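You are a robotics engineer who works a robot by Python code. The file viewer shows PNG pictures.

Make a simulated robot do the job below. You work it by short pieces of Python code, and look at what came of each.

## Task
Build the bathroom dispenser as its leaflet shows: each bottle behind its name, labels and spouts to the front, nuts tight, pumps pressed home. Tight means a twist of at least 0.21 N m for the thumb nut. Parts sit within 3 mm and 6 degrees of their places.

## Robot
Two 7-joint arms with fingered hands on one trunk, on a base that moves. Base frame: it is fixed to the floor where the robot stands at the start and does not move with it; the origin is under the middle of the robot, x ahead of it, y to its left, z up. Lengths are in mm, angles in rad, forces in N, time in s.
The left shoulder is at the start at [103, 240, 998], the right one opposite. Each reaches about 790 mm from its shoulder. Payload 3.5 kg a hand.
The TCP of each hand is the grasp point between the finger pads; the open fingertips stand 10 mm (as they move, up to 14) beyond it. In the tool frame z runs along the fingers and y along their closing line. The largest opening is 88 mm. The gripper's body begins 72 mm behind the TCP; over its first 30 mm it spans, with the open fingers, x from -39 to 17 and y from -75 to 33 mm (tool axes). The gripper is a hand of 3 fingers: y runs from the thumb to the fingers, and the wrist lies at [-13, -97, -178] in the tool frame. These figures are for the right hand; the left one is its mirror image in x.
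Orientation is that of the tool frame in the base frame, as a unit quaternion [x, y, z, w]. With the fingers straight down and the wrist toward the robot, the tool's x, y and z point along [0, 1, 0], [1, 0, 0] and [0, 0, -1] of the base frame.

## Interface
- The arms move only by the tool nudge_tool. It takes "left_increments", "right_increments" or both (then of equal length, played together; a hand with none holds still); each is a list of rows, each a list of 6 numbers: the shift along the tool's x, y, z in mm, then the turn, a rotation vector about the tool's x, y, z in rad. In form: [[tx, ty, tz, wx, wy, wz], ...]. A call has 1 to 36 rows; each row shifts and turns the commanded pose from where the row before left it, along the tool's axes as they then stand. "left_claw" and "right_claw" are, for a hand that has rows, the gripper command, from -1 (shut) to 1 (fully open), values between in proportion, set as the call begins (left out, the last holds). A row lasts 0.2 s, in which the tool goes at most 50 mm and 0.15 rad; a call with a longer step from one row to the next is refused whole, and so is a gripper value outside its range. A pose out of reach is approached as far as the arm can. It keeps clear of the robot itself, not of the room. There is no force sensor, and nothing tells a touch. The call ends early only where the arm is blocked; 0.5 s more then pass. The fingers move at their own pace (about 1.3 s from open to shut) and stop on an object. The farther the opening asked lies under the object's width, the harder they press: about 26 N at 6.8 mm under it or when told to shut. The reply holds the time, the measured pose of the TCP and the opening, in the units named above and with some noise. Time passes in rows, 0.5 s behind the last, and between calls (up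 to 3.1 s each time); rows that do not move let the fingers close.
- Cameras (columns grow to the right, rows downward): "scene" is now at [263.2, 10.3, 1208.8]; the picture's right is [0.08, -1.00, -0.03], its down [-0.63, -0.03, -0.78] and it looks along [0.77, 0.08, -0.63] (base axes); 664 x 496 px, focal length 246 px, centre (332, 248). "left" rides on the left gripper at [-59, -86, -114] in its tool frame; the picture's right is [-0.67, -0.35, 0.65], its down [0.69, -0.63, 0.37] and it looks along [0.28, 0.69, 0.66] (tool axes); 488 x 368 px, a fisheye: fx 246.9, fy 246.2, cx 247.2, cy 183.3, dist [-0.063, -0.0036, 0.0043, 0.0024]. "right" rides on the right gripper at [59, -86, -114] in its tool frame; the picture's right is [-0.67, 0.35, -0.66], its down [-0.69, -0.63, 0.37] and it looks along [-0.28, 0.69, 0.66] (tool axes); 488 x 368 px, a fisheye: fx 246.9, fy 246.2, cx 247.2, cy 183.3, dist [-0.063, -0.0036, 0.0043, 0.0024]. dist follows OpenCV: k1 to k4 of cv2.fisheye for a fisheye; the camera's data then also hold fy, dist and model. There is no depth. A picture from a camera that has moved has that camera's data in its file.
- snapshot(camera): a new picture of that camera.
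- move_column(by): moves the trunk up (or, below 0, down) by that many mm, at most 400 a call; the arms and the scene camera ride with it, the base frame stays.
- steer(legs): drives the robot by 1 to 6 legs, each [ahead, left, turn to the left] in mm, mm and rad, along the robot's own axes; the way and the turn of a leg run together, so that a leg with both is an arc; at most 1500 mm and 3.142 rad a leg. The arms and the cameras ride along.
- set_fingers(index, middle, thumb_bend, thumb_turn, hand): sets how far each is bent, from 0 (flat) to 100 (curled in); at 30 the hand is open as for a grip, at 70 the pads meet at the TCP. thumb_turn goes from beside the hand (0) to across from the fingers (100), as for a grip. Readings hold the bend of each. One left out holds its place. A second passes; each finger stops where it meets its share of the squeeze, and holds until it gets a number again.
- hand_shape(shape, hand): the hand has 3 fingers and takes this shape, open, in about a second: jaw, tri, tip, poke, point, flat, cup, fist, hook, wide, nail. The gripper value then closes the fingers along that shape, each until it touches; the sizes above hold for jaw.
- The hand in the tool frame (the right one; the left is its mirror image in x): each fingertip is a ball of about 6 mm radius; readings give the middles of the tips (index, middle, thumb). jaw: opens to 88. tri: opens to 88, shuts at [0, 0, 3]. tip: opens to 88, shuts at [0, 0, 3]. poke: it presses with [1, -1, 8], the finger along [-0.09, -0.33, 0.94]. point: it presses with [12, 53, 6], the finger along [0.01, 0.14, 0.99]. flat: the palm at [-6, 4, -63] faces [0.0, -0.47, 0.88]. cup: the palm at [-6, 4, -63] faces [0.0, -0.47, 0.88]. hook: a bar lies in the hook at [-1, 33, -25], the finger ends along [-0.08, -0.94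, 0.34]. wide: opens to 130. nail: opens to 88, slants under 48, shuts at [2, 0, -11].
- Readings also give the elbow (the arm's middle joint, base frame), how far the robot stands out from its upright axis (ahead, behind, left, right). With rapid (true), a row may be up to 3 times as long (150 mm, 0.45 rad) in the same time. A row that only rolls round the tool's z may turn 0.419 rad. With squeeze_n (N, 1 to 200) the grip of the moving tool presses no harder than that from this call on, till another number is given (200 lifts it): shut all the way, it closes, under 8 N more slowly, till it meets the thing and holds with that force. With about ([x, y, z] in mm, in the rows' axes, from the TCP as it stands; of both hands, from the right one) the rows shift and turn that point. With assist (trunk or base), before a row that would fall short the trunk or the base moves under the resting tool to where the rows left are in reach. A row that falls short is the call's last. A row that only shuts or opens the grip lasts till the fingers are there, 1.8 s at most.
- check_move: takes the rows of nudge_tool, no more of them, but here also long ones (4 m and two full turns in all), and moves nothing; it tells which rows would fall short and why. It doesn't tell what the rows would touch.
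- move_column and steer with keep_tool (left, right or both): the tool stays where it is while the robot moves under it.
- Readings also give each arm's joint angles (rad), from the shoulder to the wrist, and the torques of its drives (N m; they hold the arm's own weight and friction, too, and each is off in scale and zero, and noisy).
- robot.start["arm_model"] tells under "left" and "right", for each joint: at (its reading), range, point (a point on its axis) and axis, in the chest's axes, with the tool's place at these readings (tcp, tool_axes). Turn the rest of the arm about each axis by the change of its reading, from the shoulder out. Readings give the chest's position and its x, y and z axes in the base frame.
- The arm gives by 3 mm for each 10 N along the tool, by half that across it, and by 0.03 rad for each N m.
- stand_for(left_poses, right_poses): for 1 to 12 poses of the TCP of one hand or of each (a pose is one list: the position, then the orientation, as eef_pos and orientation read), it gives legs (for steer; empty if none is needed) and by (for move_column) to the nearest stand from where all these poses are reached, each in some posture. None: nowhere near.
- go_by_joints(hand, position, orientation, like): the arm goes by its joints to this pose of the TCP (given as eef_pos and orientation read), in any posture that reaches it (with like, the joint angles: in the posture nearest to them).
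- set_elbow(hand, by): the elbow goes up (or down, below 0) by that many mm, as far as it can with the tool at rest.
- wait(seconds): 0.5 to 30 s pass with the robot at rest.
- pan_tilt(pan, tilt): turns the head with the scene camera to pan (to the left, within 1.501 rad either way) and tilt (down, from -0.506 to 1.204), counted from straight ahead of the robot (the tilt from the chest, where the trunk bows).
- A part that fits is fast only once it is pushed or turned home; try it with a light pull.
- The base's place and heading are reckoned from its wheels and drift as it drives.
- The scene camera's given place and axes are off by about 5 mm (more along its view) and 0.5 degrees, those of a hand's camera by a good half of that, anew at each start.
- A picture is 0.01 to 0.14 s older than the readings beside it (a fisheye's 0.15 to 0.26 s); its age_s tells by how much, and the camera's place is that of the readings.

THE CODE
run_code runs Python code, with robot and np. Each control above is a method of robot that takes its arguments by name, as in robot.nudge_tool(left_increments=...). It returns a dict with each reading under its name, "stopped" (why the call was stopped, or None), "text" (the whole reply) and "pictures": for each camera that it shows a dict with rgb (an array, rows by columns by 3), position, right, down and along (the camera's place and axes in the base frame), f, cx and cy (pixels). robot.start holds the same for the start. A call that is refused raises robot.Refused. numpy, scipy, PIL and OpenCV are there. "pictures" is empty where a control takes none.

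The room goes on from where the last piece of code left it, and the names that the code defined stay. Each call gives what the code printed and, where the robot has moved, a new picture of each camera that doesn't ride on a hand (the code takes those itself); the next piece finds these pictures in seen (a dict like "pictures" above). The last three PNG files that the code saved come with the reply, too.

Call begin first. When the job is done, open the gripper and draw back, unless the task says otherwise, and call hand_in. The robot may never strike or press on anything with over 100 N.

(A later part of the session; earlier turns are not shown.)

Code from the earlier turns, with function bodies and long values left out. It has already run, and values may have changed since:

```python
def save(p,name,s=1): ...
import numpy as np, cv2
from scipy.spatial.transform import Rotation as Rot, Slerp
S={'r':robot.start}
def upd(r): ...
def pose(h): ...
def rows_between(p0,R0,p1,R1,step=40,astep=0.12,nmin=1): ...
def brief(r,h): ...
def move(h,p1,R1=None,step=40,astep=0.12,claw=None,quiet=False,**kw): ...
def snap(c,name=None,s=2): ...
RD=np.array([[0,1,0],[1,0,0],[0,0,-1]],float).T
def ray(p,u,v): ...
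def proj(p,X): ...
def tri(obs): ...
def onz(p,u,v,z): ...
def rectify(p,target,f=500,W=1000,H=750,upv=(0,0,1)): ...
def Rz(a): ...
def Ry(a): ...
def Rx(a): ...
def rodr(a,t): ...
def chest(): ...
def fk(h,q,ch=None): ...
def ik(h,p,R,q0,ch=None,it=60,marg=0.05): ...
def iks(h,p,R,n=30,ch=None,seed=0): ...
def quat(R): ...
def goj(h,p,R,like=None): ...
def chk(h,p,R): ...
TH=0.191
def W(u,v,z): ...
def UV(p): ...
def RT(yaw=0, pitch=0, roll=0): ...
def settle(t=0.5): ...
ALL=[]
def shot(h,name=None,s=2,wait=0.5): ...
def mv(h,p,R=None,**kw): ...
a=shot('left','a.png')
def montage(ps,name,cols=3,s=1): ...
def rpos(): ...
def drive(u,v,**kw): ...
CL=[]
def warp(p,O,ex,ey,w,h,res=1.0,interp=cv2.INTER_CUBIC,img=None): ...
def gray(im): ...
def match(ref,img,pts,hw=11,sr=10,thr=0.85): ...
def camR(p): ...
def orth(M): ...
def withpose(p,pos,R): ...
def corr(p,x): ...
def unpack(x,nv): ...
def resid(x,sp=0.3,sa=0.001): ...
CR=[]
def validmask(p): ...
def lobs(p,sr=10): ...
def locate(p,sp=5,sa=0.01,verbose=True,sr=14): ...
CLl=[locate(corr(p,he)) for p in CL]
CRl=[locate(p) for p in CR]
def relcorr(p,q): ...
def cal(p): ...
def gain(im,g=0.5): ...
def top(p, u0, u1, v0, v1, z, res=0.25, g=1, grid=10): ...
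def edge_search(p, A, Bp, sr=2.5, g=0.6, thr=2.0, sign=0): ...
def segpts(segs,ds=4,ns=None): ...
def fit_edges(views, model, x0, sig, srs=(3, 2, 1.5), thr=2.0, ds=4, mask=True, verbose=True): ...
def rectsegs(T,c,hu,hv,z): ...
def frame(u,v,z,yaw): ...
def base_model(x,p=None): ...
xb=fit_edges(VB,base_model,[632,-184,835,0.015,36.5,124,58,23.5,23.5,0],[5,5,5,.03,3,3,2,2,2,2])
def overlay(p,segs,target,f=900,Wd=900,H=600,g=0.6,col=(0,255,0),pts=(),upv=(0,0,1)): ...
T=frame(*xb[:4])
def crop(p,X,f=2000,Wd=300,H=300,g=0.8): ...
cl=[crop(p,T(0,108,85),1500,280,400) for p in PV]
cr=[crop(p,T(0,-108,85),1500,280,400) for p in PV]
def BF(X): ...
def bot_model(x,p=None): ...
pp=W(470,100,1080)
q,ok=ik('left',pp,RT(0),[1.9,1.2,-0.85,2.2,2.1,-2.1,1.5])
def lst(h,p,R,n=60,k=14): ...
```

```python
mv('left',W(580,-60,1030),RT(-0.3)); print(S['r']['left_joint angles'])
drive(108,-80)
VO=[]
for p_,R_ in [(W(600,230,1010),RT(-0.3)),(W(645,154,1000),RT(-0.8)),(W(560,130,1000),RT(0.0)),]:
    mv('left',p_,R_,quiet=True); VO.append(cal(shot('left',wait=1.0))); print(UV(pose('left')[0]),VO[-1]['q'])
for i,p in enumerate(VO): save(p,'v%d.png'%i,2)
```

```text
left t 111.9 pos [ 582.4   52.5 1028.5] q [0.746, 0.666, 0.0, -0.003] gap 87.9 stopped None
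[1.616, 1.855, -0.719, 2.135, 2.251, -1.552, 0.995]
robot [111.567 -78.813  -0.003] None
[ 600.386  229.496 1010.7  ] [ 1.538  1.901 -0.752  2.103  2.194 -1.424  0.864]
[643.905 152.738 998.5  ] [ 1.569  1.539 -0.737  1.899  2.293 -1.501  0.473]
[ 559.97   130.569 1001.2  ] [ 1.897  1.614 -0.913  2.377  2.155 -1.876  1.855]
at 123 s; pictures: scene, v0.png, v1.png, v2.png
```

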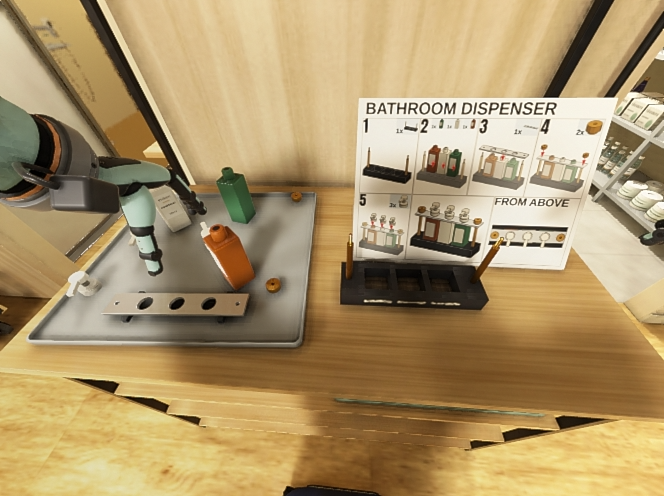

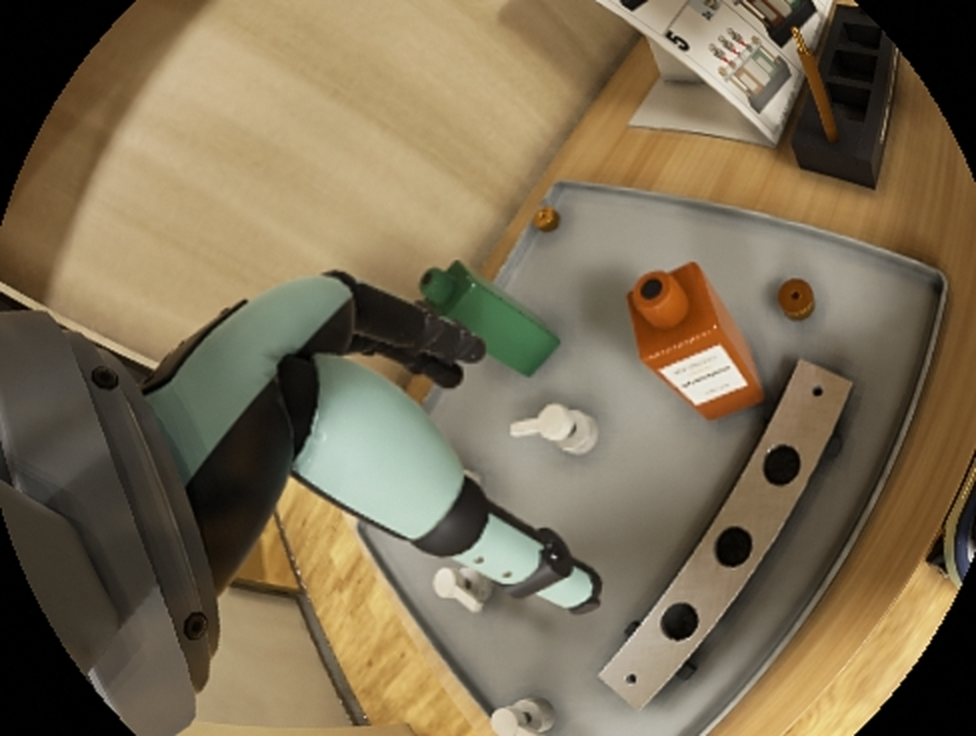

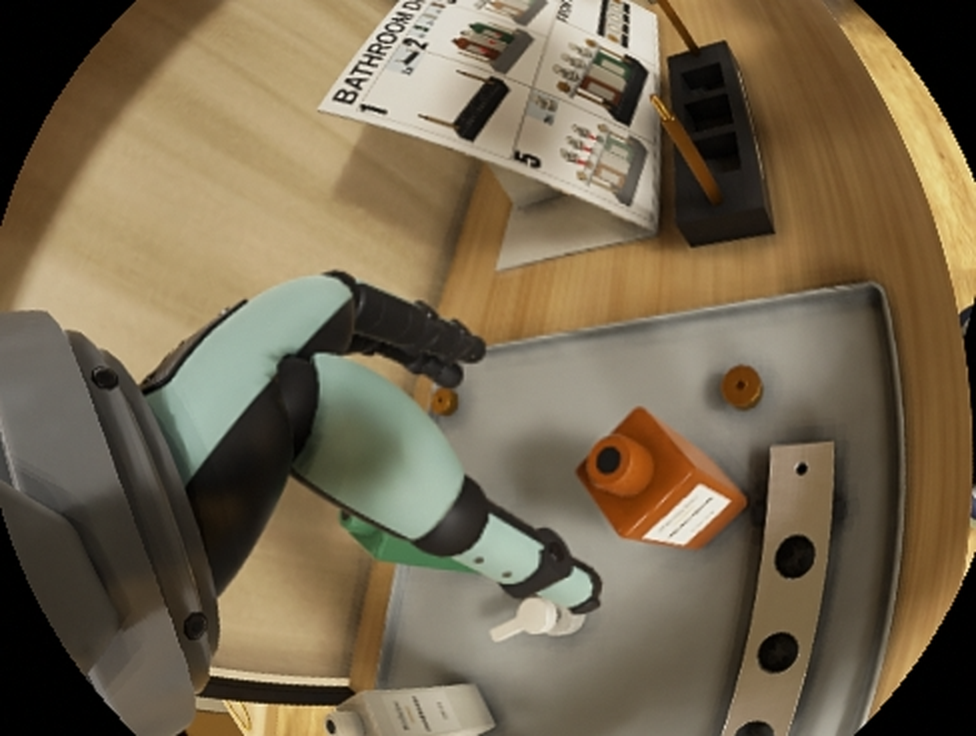

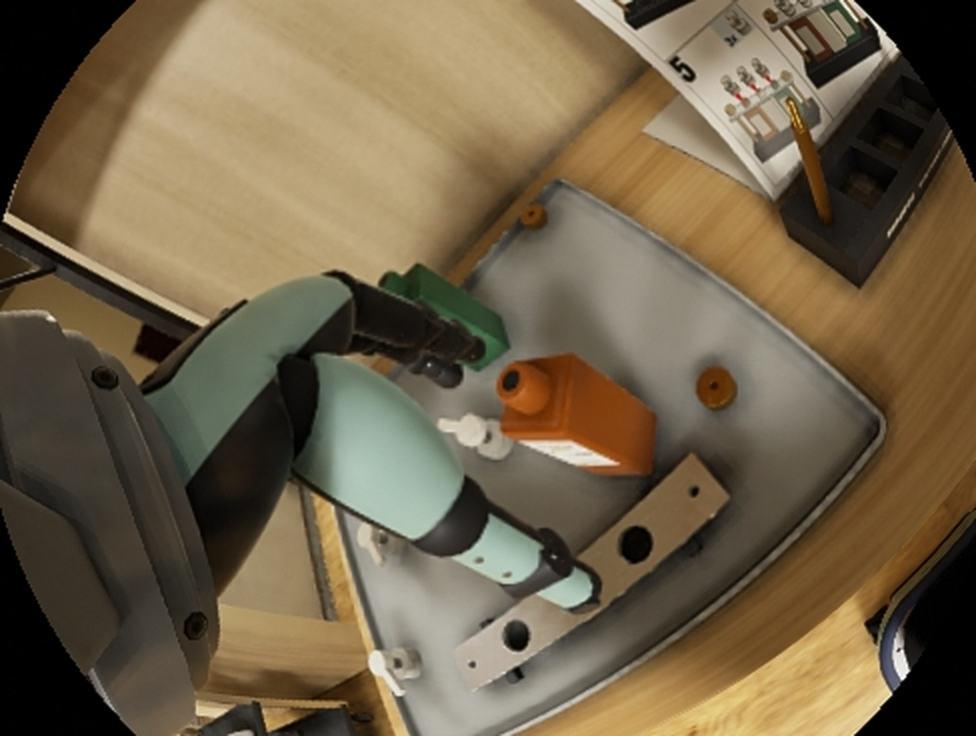

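```python
def t2(*o): 
    X,e=tri([(p,(x-0.5)/2,(y-0.5)/2) for p,x,y in o]); print(UV(X),e); return UV(X)
nk=t2((VO[0],651,288),(VO[1],608,460),(VO[2],511,380))
t2((VO[0],763,400),(VO[1],747,501),(VO[2],652,475))
t2((VO[0],694,262),(VO[1],640,406),(VO[2],574,354))
t2((VO[0],644,356),(VO[1],616,537),(VO[2],502,432))
t2((VO[0],628,294),(VO[1],576,469))
t2((VO[0],795,295),(VO[1],741,384),(VO[2],716,387))
s=locate(cal(shot('scene')))
l=locate(VO[1])
```

```text
[640.561 142.046 941.854] [1.272 1.72  0.646]
[610.053 140.094 805.94 ] [0.909 0.78  0.594]
[641.584 111.705 919.634] [0.853 1.579 1.036]
[639.762 171.581 919.617] [2.924 3.261 0.753]
[664.513 144.992 926.63 ] [1.23 1.23]
[618.725  66.179 821.027] [1.463 1.463 0.414]
loc scene 30 n 227 med px 0.04 dpos(uv) [1.377 2.145 0.924] drot(uv) mrad [ 0.421  3.403 -1.513]
loc left 28 n 150 med px 0.04 dpos(uv) [ 0.178  1.632 -1.348] drot(uv) mrad [-1.325 -1.206 -1.092]
at 124 s; pictures: scene
```

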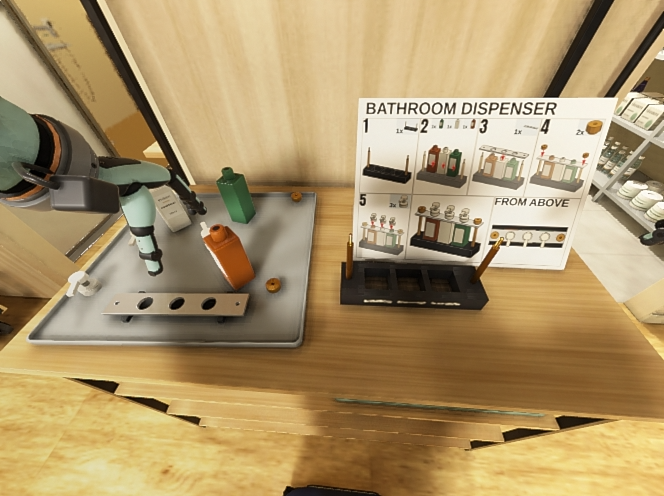

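```python
def circ(o,R,r,z,n=16,a0=0,a1=2*np.pi):
    a=np.linspace(a0,a1,n+1); k=1/np.sinc((a[1]-a[0])/2/np.pi)**0.67
    P=[o+R@np.array([k*r*np.cos(t),k*r*np.sin(t),z]) for t in a]; return [(P[i],P[i+1]) for i in range(n)]
def cylsil(o,R,r,z0,z1,cam,c=(0,0),sides=(1,-1)):
    d=R.T@(cam-o)-np.array([c[0],c[1],0]); D=np.hypot(d[0],d[1]); a=np.arctan2(d[1],d[0]); b=np.arccos(min(1,r/D)); out=[]
    for s in sides:
        x,y=c[0]+r*np.cos(a+s*b),c[1]+r*np.sin(a+s*b); out.append((o+R@np.array([x,y,z0]),o+R@np.array([x,y,z1])))
    return out
def bottle_segs(o,R,sh,p,label=True,hole=True,sil=True):
    hw,ly,z0,z1,Hn,rh,rc=sh; cam=np.array(p['position']); d=R.T@(cam-o); s=[]
    f=lambda *a:o+R@np.array(a,float)
    if label and d[0]<-hw-25:
        P=[f(-hw,-ly,z0),f(-hw,ly,z0),f(-hw,ly,z1),f(-hw,-ly,z1)]; s+=[(P[i],P[(i+1)%4]) for i in range(4)]
    if hole and d[2]>Hn+20: s+=circ(o,R,rh,Hn,12)
    if sil:
        a=np.arctan2(d[1],d[0]); 
        for sd in (1,-1):
            best=None
            for cx in(-1,1):
                for cy in(-1,1):
                    c=np.array([cx,cy])*(hw-rc); e=c-d[:2]; ang=sd*np.arctan2(-d[0]*e[1]+d[1]*e[0],-(d[:2]@e))
                    if best is None or ang<best[0]: best=(ang,c)
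            s+=cylsil(o,R,rc,8,105,cam,best[1],(sd,))
    return s
def bm(x,p): return bottle_segs(W(*x[:3]),Rz(TH+x[3]),x[4:],p)
x0=[640.5,142,805,-0.76,22,16,25,85,137,6,3]
ims=[overlay(p,bm(np.array(x0),p),W(640,142,880),f=800,Wd=460,H=560) for p in VO]; montage(ims,'m.png')
```

```text
at 124 s; pictures: m.png
```

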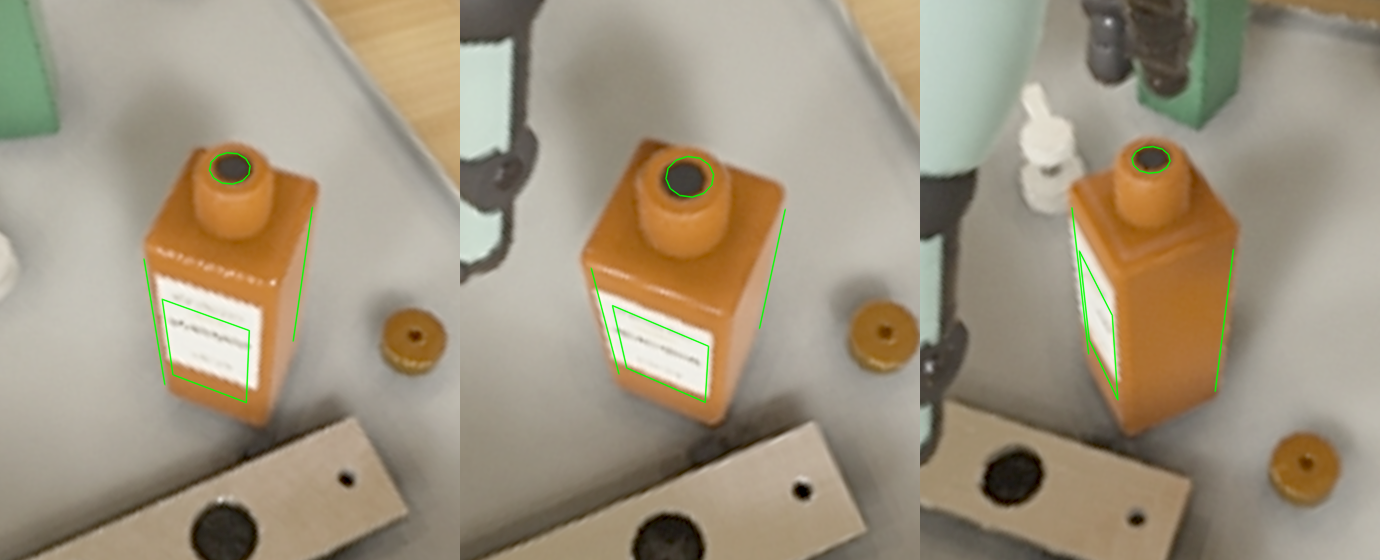

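```python
x0=[640.5,142,805,-0.76,22,19,36,97,137,5,3]
xo=fit_edges(VO,bm,x0,[3,3,0.01,.1,2,3,10,10,3,1,1],srs=(4,2.5,1.5))
ims=[overlay(p,bm(xo,p),W(640,142,880),f=800,Wd=460,H=560) for p in VO]; montage(ims,'m.png')
v=rectify(a,W(640,150,875),f=1500,W=500,H=600); save(v,'lab.png')
```

```text
fit [639.18  141.406 805.     -0.724  22.887  18.277  42.384  99.039 138.618   5.707   4.516] n 213 med px 0.16
at 124 s; pictures: m.png, lab.png
```

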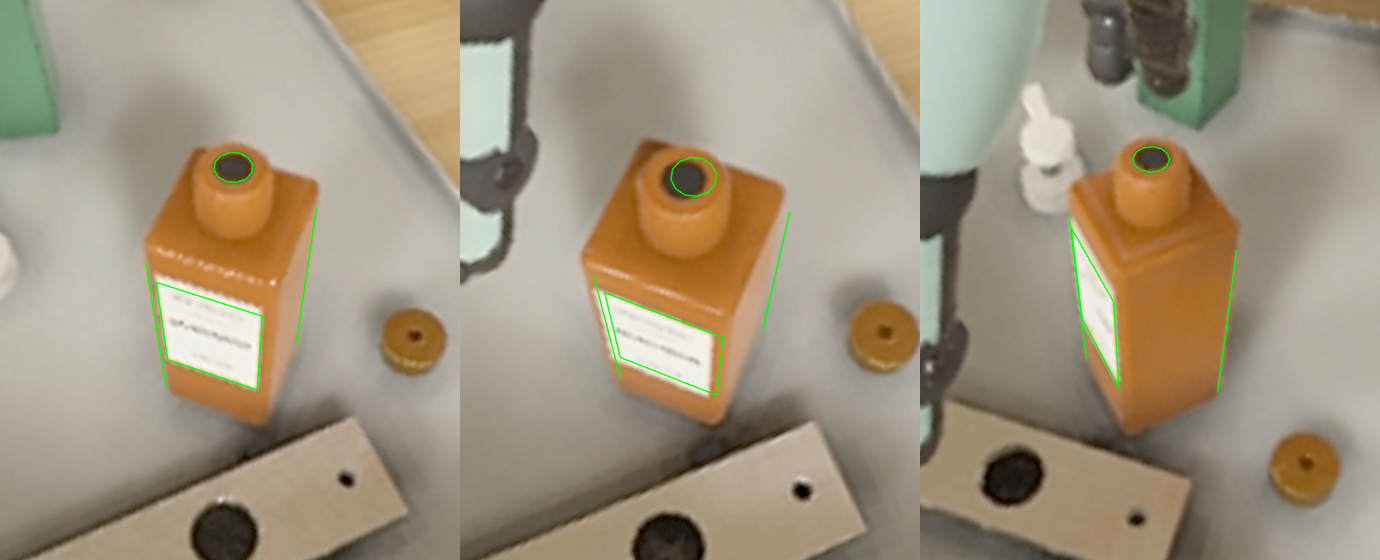

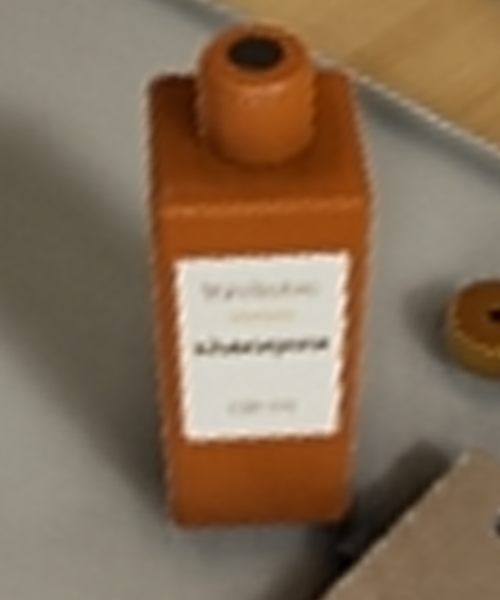

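```python
VOl=[locate(p,sp=3,sa=0.004) for p in VO]
xo=fit_edges(VOl,bm,xo,[3,3,0.01,.1,2,3,10,10,3,1,1],srs=(4,2.5,1.5))
ims=[overlay(p,bm(xo,p),W(640,142,880),f=800,Wd=460,H=560) for p in VOl]; montage(ims,'m.png')
```

```text
loc left 27 n 34 med px 0.05 dpos(uv) [-0.816  3.243 -0.53 ] drot(uv) mrad [ 1.442 -1.389  2.043]
loc left 28 n 150 med px 0.04 dpos(uv) [ 0.173  1.62  -1.324] drot(uv) mrad [-1.289 -1.169 -1.066]
loc left 29 n 49 med px 0.05 dpos(uv) [-0.811  2.942 -2.285] drot(uv) mrad [-0.055 -1.693  0.151]
Traceback (most recent call last):
  File "code34", line 3, in <module>
    xo=fit_edges(VOl,bm,xo,[3,3,0.01,.1,2,3,10,10,3,1,1],srs=(4,2.5,1.5))
  File "code26", line 36, in fit_edges
    s=least_squares(f,x,loss='cauchy',x_scale=sig); x=s.x
  File "code26", line 34, in f
    r=[(((proj(p,segpts(model(x,p),ns=ns)[0])-e)*n).sum(1))[ok]/0.3 for p,ns,(e,n,ok) in zip(views,NS,D)]
          ~~~~~~~~~~~~~~~~~~~~~~~~~~~~~~~~~~~^~
ValueError: operands could not be broadcast together with shapes (56,2) (106,2)
at 124 s; pictures: none, as the robot has not moved
```

```python
def bottle_segs(o,R,sh,p,label=True,hole=True,sil=True):
    hw,ly,z0,z1,Hn,rh,rc=sh; cam=np.array(p['position']); d=R.T@(cam-o); s=[]
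    f=lambda *a:o+R@np.array(a,float)
    if p.get('label',label):
        P=[f(-hw,-ly,z0),f(-hw,ly,z0),f(-hw,ly,z1),f(-hw,-ly,z1)]; s+=[(P[i],P[(i+1)%4]) for i in range(4)]
    if p.get('hole',hole): s+=circ(o,R,rh,Hn,12)
    if sil:
        for sd in p.get('sides',(1,-1)):
            best=None
            for cx in(-1,1):
                for cy in(-1,1):
                    c=np.array([cx,cy])*(hw-rc); e=c-d[:2]; ang=sd*np.arctan2(-d[0]*e[1]+d[1]*e[0],-(d[:2]@e))
                    if best is None or ang<best[0]: best=(ang,c)
            s+=cylsil(o,R,rc,8,105,cam,best[1],(sd,))
    return s
VOl[2]['label']=False
xo=fit_edges(VOl,bm,xo,[3,3,0.01,.1,2,3,10,10,3,1,1],srs=(4,2.5,1.5))
ims=[overlay(p,bm(xo,p),W(640,142,880),f=800,Wd=460,H=560) for p in VOl]; montage(ims,'m.png')
```

```text
fit [640.512 144.744 805.     -0.712  23.936  18.072  41.061 102.515 135.637   5.758   9.424] n 254 med px 0.22
at 124 s; pictures: m.png
```

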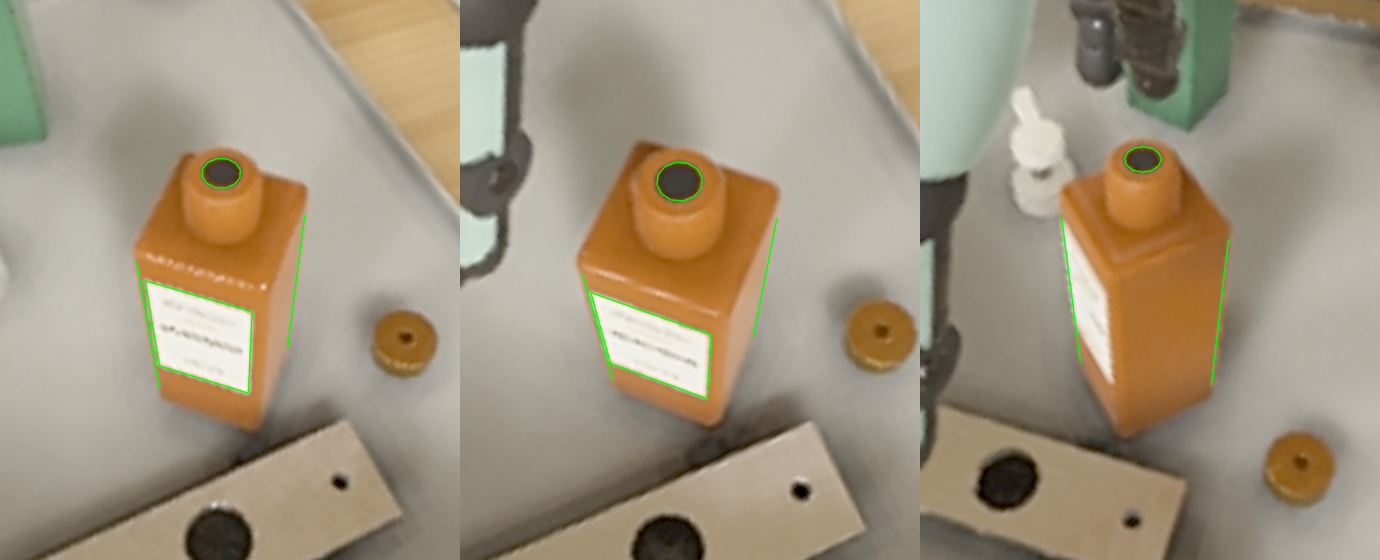

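```python
def cam_in_tool(h,ps):
    ts=np.array([p['Rt'].T@(cal(p)['position']-p['tcp']) for p in ps]); Rs=Rot.from_matrix(np.array([p['Rt'].T@camR(cal(p)) for p in ps]))
    print(ts.mean(0),ts.std(0)); return ts.mean(0),Rs.mean().as_matrix()
CT={'left':cam_in_tool('left',CL),'right':cam_in_tool('right',CR)}
def tool_of(p):
    t,Rc=CT[p['cam']]; R=camR(p)@Rc.T; return np.array(p['position'])-R@t,R
def rel(h,dp,dR=np.eye(3),about=None,step=40,astep=0.12,nmin=1,claw=None,**kw):
    # shift (base axes) and turn (base axes) of the commanded pose
    p0,R0=pose(h); p1=p0+np.array(dp,float)
    if about is not None: p1=p1+(dR-np.eye(3))@(p0-about)
    rows=rows_between(p0,R0,p1,dR@R0,step,astep,nmin); a={h+'_increments':rows}
    if claw is not None: a[h+'_claw']=claw
    r=upd(robot.nudge_tool(**a,**kw))
    if r['stopped']: print('STOPPED',r['stopped'])
    return r
def tstate(h,tag=''):
    r=S['r'];p,R=pose(h); print(tag,h,'uvz',UV(p),'rot',1000*Rot.from_matrix(Rz(-TH)@R@RD.T).as_rotvec().round(4),'gap',r[h+'_finger_gap'],'bend',r[h+'_bend'],'tq',r[h+'_joint torques'])
def look(h,**kw):
    p=cal(shot(h,wait=kw.pop('wait',0.6))); return locate(p,**kw)
def grip(h,val,n=3,**kw):
    r=upd(robot.nudge_tool(**{h+'_increments':[[0]*6]*n,h+'_claw':val},**kw)); print('gap',r[h+'_finger_gap'],r[h+'_bend'],r[h+'_fingertips'],r['stopped']); return r
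Rg=RT(-0.712)
mv('left',W(640.5,144.7,975),Rg)
p=look('left',sp=4,sa=0.005); tp,tR=tool_of(p); print(UV(tp))
rel('left',W(640.5,144.7,975)-tp,Rg@tR.T)
rel('left',[0,0,-73],step=20)
p=look('left',sp=4,sa=0.005); tp,tR=tool_of(p); print(UV(tp)); tstate('left')
save(p,'a.png',2); save(overlay(p,bm(xo,p),W(640,142,880),f=500,Wd=700,H=600,pts=[tp]),'b.png')
```

```text
[ -59.169  -90.3   -115.473] [1.028 1.044 0.589]
[  60.167  -88.671 -115.857] [0.856 0.727 1.051]
left t 125.3 pos [602.1 264.4 974.7] q [0.864, 0.503, 0.0, 0.001] gap 87.9 stopped None
loc left 31 n 109 med px 0.05 dpos(uv) [ 0.749  1.149 -1.91 ] drot(uv) mrad [-0.257 -3.345 -1.636]
[640.888 148.232 973.263]
loc left 32 n 47 med px 0.05 dpos(uv) [ 0.233  1.905 -1.392] drot(uv) mrad [ 0.068 -3.264 -2.432]
[640.978 143.708 902.678]
 left uvz [640.639 142.166 904.3  ] rot [   0.8    8.6 -714.6] gap 87.9 bend [30.0, 30.0, 30.0, 97.0] tq [9.94, 6.75, 4.46, -0.75, -0.01, 0.21, -0.03]
at 128 s; pictures: scene, a.png, b.png
```

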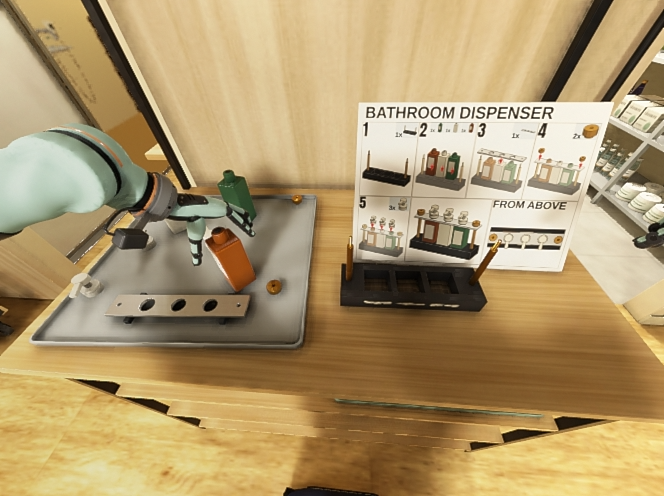

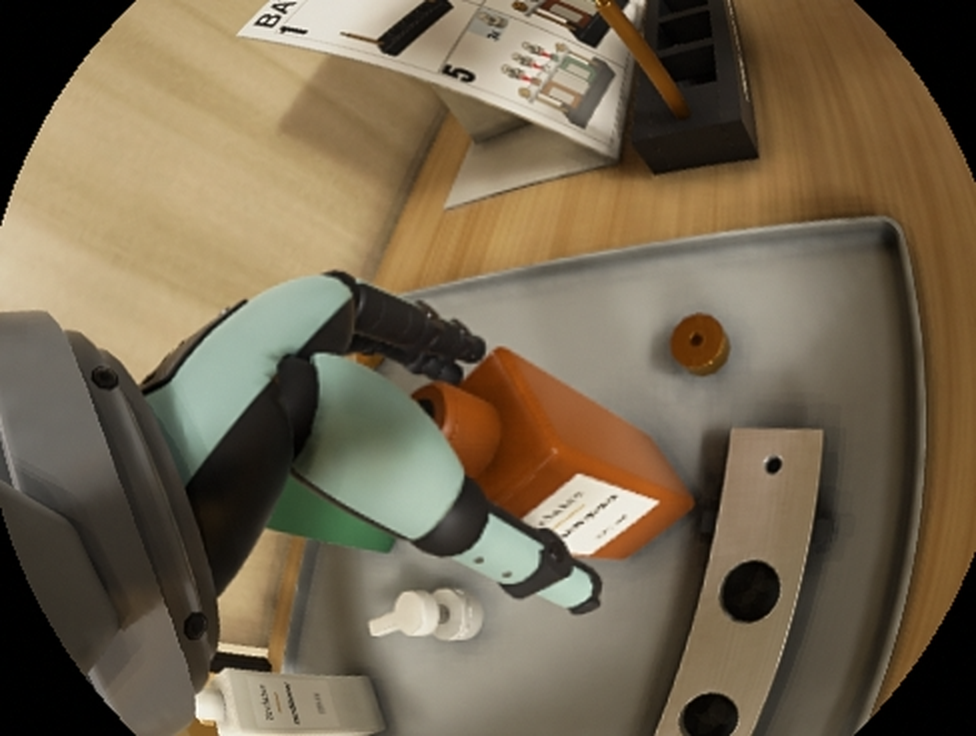

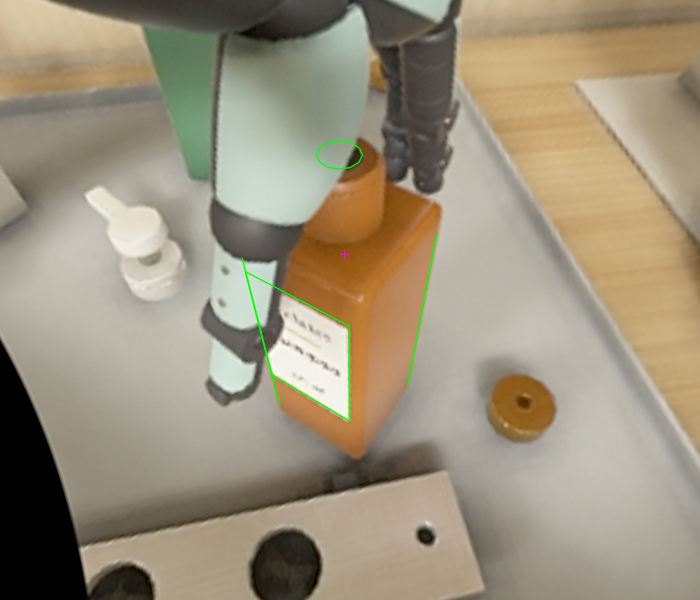

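```python
rel('left',[0,0,-2])
grip('left',-1,n=8)
p=look('left',sp=4,sa=0.005); tstate('left')
save(overlay(p,bm(xo,p),W(640,142,880),f=500,Wd=700,H=600),'a.png')
rel('left',[0,0,40],step=10)
p=look('left',sp=4,sa=0.005); tstate('left'); save(p,'b.png',2)
```

```text
gap 34.4 [52.0, 51.0, 55.0, 100.0] [[-4.9, 26.1, 2.6], [9.1, 25.6, 2.8], [-0.1, -25.7, 2.7]] None
loc left 33 n 47 med px 0.06 dpos(uv) [ 0.253  3.614 -1.027] drot(uv) mrad [-0.416 -3.749 -0.212]
 left uvz [640.015 141.574 901.9  ] rot [   2.4    9.9 -714.6] gap 34.4 bend [52.0, 51.0, 55.0, 100.0] tq [9.76, 6.25, 4.47, -0.83, -0.02, 0.23, -0.02]
loc left 34 n 78 med px 0.05 dpos(uv) [-0.034  1.814 -0.904] drot(uv) mrad [-1.157 -3.793 -1.789]
 left uvz [639.648 140.728 942.2  ] rot [   0.8    8.6 -714.6] gap 34.5 bend [52.0, 51.0, 55.0, 100.0] tq [10.48, 6.17, 5.09, -1.31, -0.05, 0.35, -0.03]
at 135 s; pictures: scene, a.png, b.png
```

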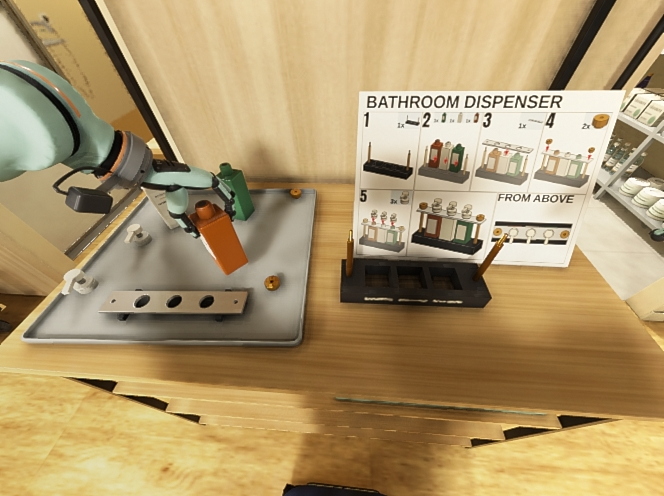

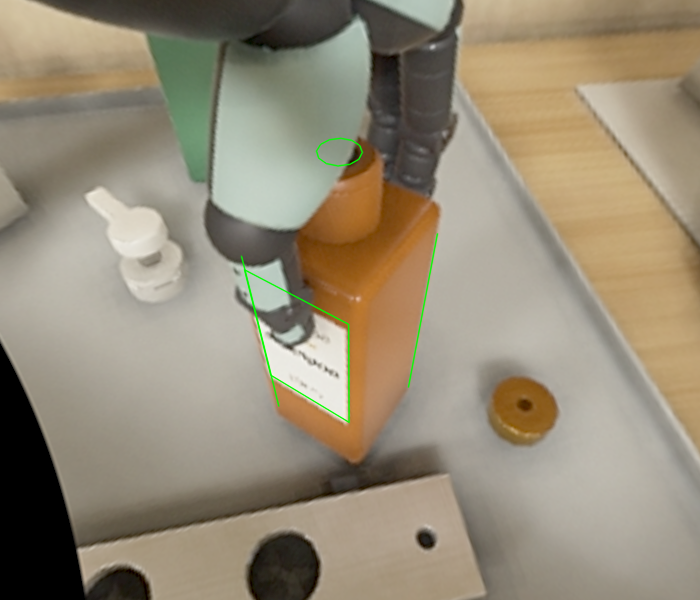

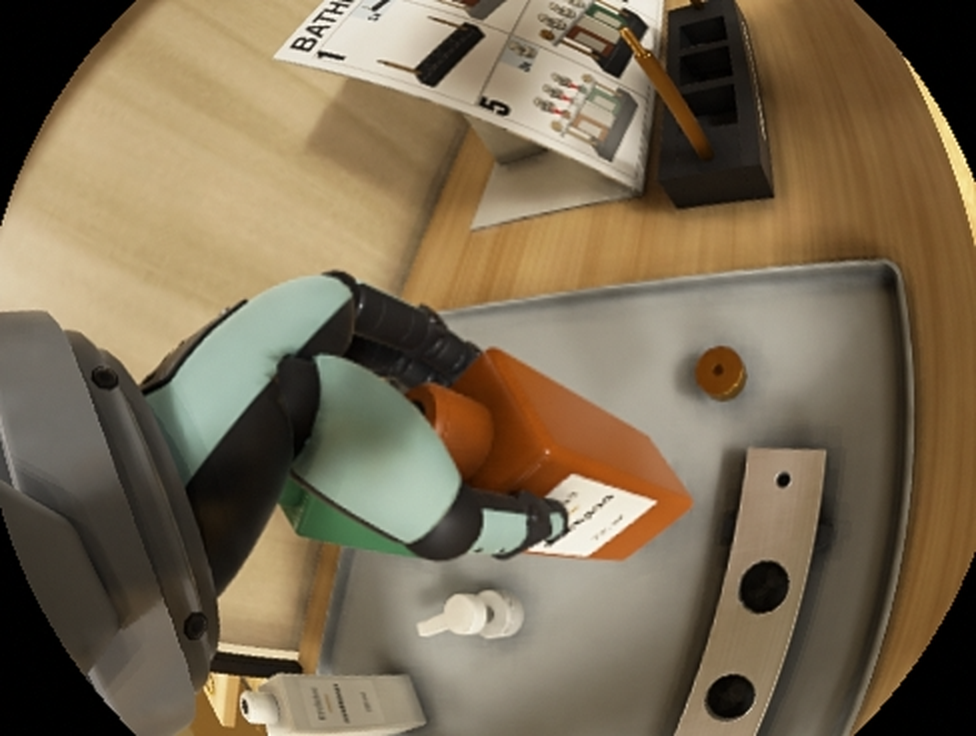

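```python
mv('left',W(630,142,1000)); mv('left',W(600,120,1070),RT(xb[3]))
drive(108,-310)
PK=[UV(frame(*xb[:4])(0,k*58.2,0)) for k in (1,0,-1)]; print(PK)
mv('left',W(PK[0][0],PK[0][1],1070),RT(xb[3]))
mv('left',W(PK[0][0],PK[0][1],960),RT(xb[3]),step=25)
p=look('left',sp=4,sa=0.005); tstate('left'); print(S['r']['left_joint angles']); save(p,'a.png',2)
print(UV(pose('right')[0]))
```

```text
left t 135.5 pos [591.5 261.2 999.4] q [0.866, 0.5, -0.003, -0.003] gap 34.5 stopped None
left t 137.2 pos [ 565.9  231.1 1069.1] q [0.631, 0.776, -0.002, 0.002] gap 34.1 stopped None
robot [ 103.632 -313.169   -0.006] None
[array([ 632.206, -125.776,  836.677]), array([ 633.099, -183.969,  836.677]), array([ 633.992, -242.162,  836.677])]
left t 141.2 pos [ 644.1   -2.3 1068.3] q [0.632, 0.775, -0.001, -0.001] gap 34.1 stopped None
left t 142.8 pos [643.6  -5.6 961.3] q [0.631, 0.776, 0.0, 0.0] gap 34.2 stopped None
loc left 35 n 127 med px 0.03 dpos(uv) [1.406 1.086 1.21 ] drot(uv) mrad [1.705 0.868 0.414]
 left uvz [ 631.029 -127.718  961.4  ] rot [ 0.   0.  14.4] gap 34.2 bend [52.0, 51.0, 55.0, 100.0] tq [11.86, 2.94, 4.69, -1.8, -0.49, -0.04, -0.01]
[1.869, 1.386, -1.059, 2.182, 1.908, -1.827, 1.843]
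[ 501.785 -605.979 1028.1  ]
at 143 s; pictures: scene, a.png
```

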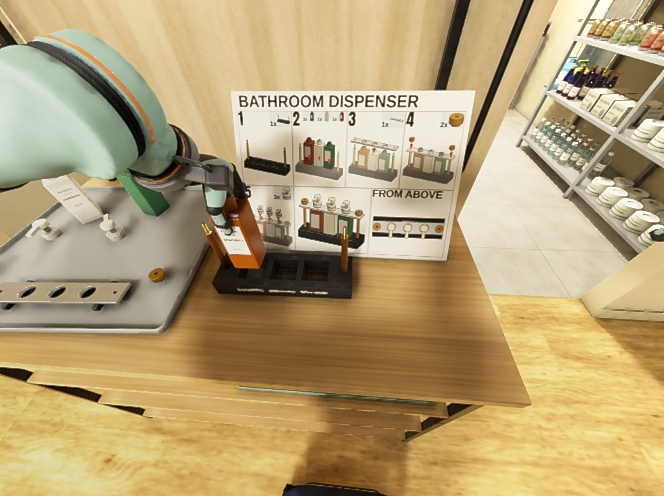

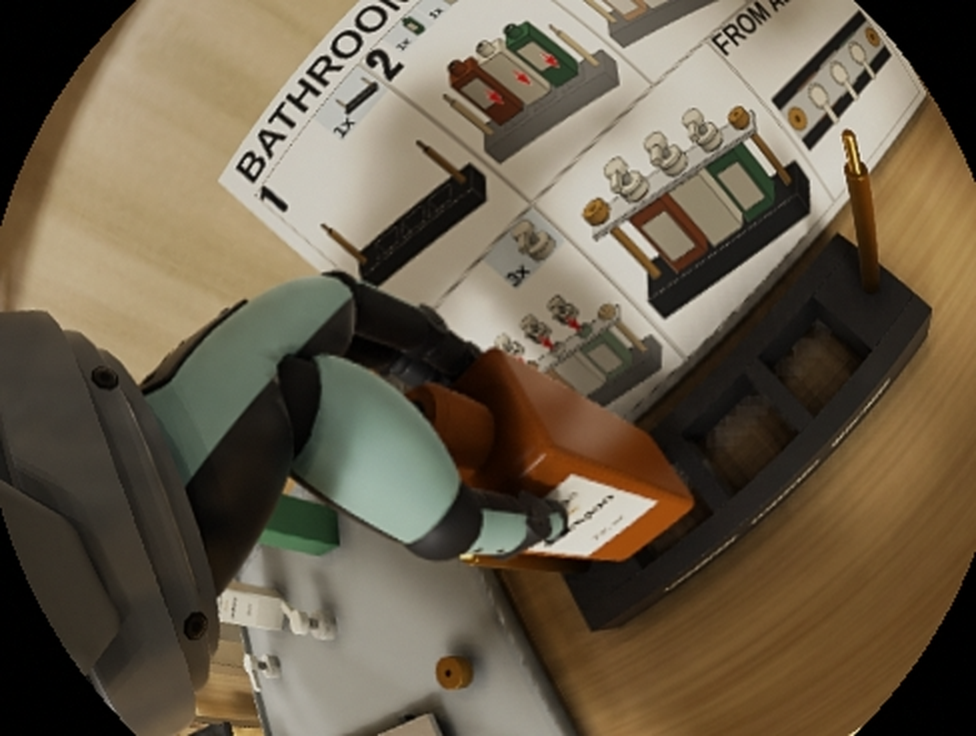

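```python
pL=p
mv('right',W(540,-420,1000),RT(0.3))
mv('right',W(550,-330,880),RT(0.45,-0.1))
pR=look('right',sp=4,sa=0.005); pL=look('left',sp=4,sa=0.005); print(S['r']['right_joint angles'])
# in-hand pose from the grasp picture
pg=locate(cal(ALL[33]),sp=4,sa=0.005,verbose=False); pg['hole']=False
ob,Rb=W(*xo[:3]),Rz(TH+xo[3])
def incam(p,o,R): return camR(p).T@(o-p['position']),camR(p).T@R
def fromcam(p,ic): return p['position']+camR(p)@ic[0],camR(p)@ic[1]
IC=incam(pg,ob,Rb); ob,Rb=fromcam(pL,IC); print(BF(ob),Rot.from_matrix(Rz(-TH-xb[3])@Rb).as_rotvec())
SH=np.array([22.5,18.1,41,102.5,135.6,5.75,4.5])
save(overlay(pR,bottle_segs(ob,Rb,SH,pR)+base_model(xb),ob+[0,0,30],f=900,Wd=800,H=700),'b.png'); save(pR,'a.png',2)
```

```text
right t 144.9 pos [ 610.5 -307.4  997.6] q [0.515, 0.857, -0.004, 0.001] gap 87.8 stopped None
Traceback (most recent call last):
  File "code39", line 4, in <module>
    mv('right',W(550,-330,880),RT(0.45,-0.1))
    ~~^^^^^^^^^^^^^^^^^^^^^^^^^^^^^^^^^^^^^^^
  File "code16", line 8, in mv
    if not t.startswith('every'): raise Exception(t)
                                  ^^^^^^^^^^^^^^^^^^
Exception: right hand would fall short: row 2, 3, 4 (row 2: joint 2 at its end (1 is at the shoulder); short by 17.0 mm and 0.017 rad; another posture of the arm reaches the last pose; with assist the robot looks for a place from which the rows are in reach)
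right fingertips at the last pose, as now bent (base frame): [[638.0, -188.0, 876.0], [647.0, -198.0, 875.0], [562.0, -251.0, 887.0]]
at 145 s; pictures: scene
```

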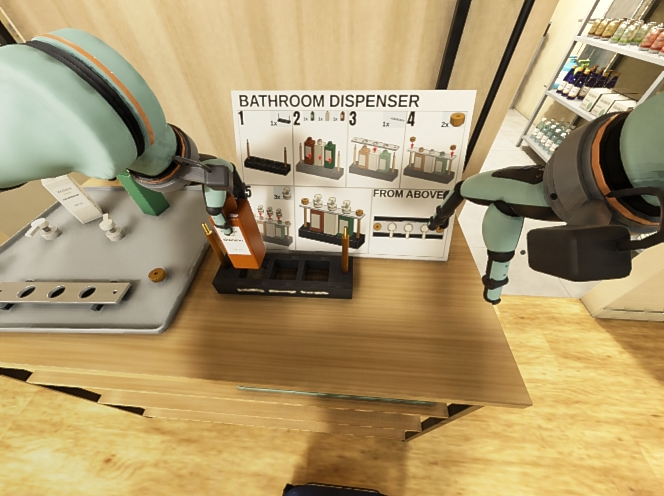

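```python
print(S['r']['right_joint angles'],UV(S['r']['right_elbow']))
for pp,RR in [(W(560,-370,900),RT(0.7,0.0)),(W(570,-350,900),RT(0.9,0.1))]:
    lst('right',pp,RR,n=30,k=6); chk('right',pp,RR)
```

```text
[0.035, 2.564, 0.88, 2.213, 2.189, -1.026, 1.37] [ 304.794 -696.631 1245.5  ]
   0.22 [ 1.297  0.701 -0.464  2.298  1.894 -2.289  1.554] [ 384.302 -351.599  896.087]
   0.21 [ 1.421  0.891 -0.639  2.305  1.805 -1.965  1.469] [ 383.467 -386.211  949.678]
   0.2 [ 1.572  1.033 -0.833  2.313 -2.435  1.709 -2.764] [ 377.704 -405.546 1000.797]
   0.19 [ 1.762  1.138 -1.064  2.321 -2.297  1.481 -2.61 ] [ 368.486 -414.188 1050.463]
   0.05 [ 1.2    0.452 -0.298  2.291  2.143 -2.812  1.804] [ 376.458 -295.915  844.239]
   0.05 [ 2.917  0.942 -2.443  2.308 -1.964  0.37  -1.884] [ 284.628 -314.719 1269.644]
every row is in reach
   0.26 [ 1.198  0.565 -0.355  2.255  1.787 -2.202  1.205] [ 374.262 -326.432  855.876]
   0.25 [ 1.278  0.745 -0.489  2.26   1.73  -1.932  1.155] [ 378.548 -364.341  897.163]
   0.23 [ 1.667  1.118 -1.003  2.279 -2.248  1.3   -2.774] [ 369.172 -416.571 1028.38 ]
   0.06 [ 2.905  0.896 -2.505  2.266  0.631 -0.142  1.878] [ 290.745 -303.245 1269.316]
   0.05 [ 1.46   0.979 -0.742  2.27  -2.398  1.566 -2.952] [ 376.621 -402.653  968.928]
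   0.05 [ 1.224  0.632 -0.401  2.256 -2.812  2.101  2.89 ] [ 376.399 -341.221  870.06 ]
every row is in reach
at 145 s; pictures: scene
```

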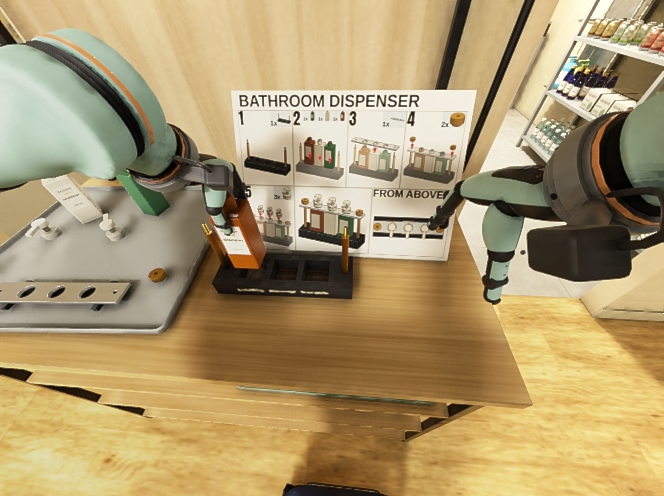

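```python
r=upd(robot.set_elbow(hand='right',by=-200)); print(r['right_joint angles'],UV(r['right_elbow']),r['stopped'])
```

```text
[-1.054, 2.503, 2.126, 2.206, 2.115, -1.85, 1.773] [ 409.981 -734.692 1110.9  ] None
at 147 s; pictures: scene
```

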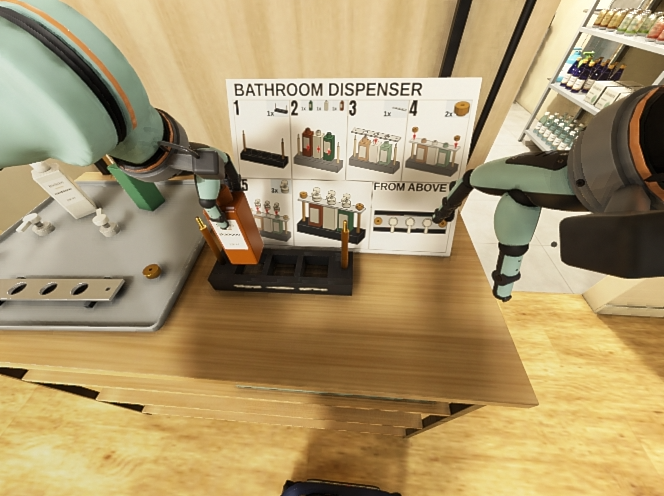

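```python
tstate('left'); print(S['r']['chest position'])
mv('right',W(540,-520,1030),RT(0.5))
pp=W(540,-520,1030); q,ok=ik('right',pp,RT(0.5),[1.7,1.2,-0.8,2.2,2.0,-1.9,1.3]); print(q,ok)
goj('right',pp,RT(0.5),q)
tstate('left'); print(S['r']['chest position'])
```

```text
left uvz [ 630.342 -127.585  960.9  ] rot [ 0.   0.  14.4] gap 34.2 bend [52.0, 52.0, 55.0, 99.0] tq [10.98, 2.99, 4.54, -1.81, -0.57, 0.02, 0.01]
[236.0, -271.0, 999.7]
right t 148.0 pos [ 629.3 -408.9 1029.8] q [0.426, 0.905, 0.0, 0.001] gap 87.8 stopped None
[ 1.582  1.627 -0.512  2.268  2.303 -1.702  1.187] True
right t 152.1 pos [ 628.6 -409.1 1029.6] q [0.426, 0.905, 0.001, -0.001] gap 87.8 stopped None
[1.602, 1.653, -0.517, 2.271, 2.323, -1.689, 1.176] [489.3, -734.6, 1095.5]
 left uvz [ 630.969 -127.502  961.9  ] rot [ 0.   0.  14.4] gap 33.7 bend [52.0, 52.0, 55.0, 100.0] tq [11.12, 2.91, 4.62, -1.82, -0.55, -0.02, -0.04]
[230.4, -273.1, 1012.8]
at 152 s; pictures: scene
```

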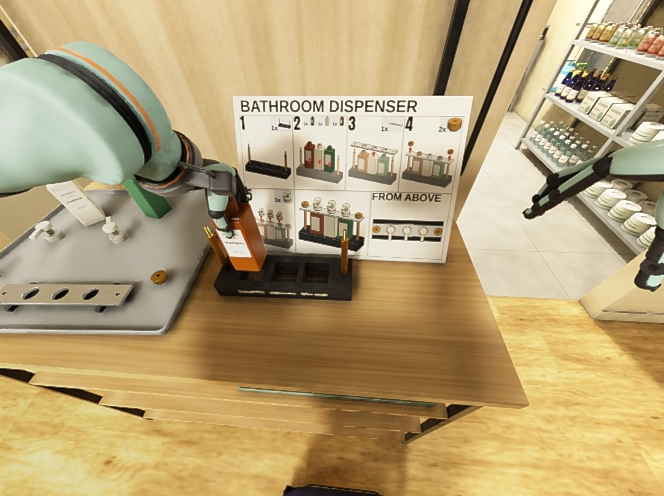

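```python
mv('right',W(560,-420,980),RT(0.6))
mv('right',W(565,-355,890),RT(0.7,0.05))
pR=look('right',sp=4,sa=0.005); pL=look('left',sp=4,sa=0.005); print(S['r']['right_joint angles'])
pg=locate(cal(ALL[33]),sp=4,sa=0.005,verbose=False); pg['hole']=False
ob,Rb=W(*xo[:3]),Rz(TH+xo[3])
def incam(p,o,R): return camR(p).T@(o-p['position']),camR(p).T@R
def fromcam(p,ic): return p['position']+camR(p)@ic[0],camR(p)@ic[1]
IC=incam(pg,ob,Rb); ob,Rb=fromcam(pL,IC); print(BF(ob),Rot.from_matrix(Rz(-TH-xb[3])@Rb).as_rotvec())
SH=np.array([22.5,18.1,41,102.5,135.6,5.75,4.5])
save(overlay(pR,bottle_segs(ob,Rb,SH,pR)+base_model(xb),ob+[0,0,30],f=1100,Wd=800,H=700),'b.png'); save(pR,'a.png',2)
```

```text
right t 153.3 pos [ 631.5 -305.7  982.8] q [0.379, 0.925, -0.001, 0.002] gap 87.8 stopped None
right t 154.3 pos [ 620.1 -240.1  889.4] q [0.333, 0.943, 0.022, 0.008] gap 87.8 stopped None
loc right 36 n 139 med px 0.06 dpos(uv) [ 1.39   0.227 -0.499] drot(uv) mrad [-0.665 -0.243 -1.31 ]
loc left 37 n 126 med px 0.03 dpos(uv) [ 0.839 -0.32   0.723] drot(uv) mrad [ 1.612 -0.775 -0.208]
[1.524, 0.984, -0.864, 2.33, 1.611, -1.677, 1.443]
[ 0.487 57.712 28.094] [-0.001 -0.007 -0.001]
at 155 s; pictures: scene, b.png, a.png
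```

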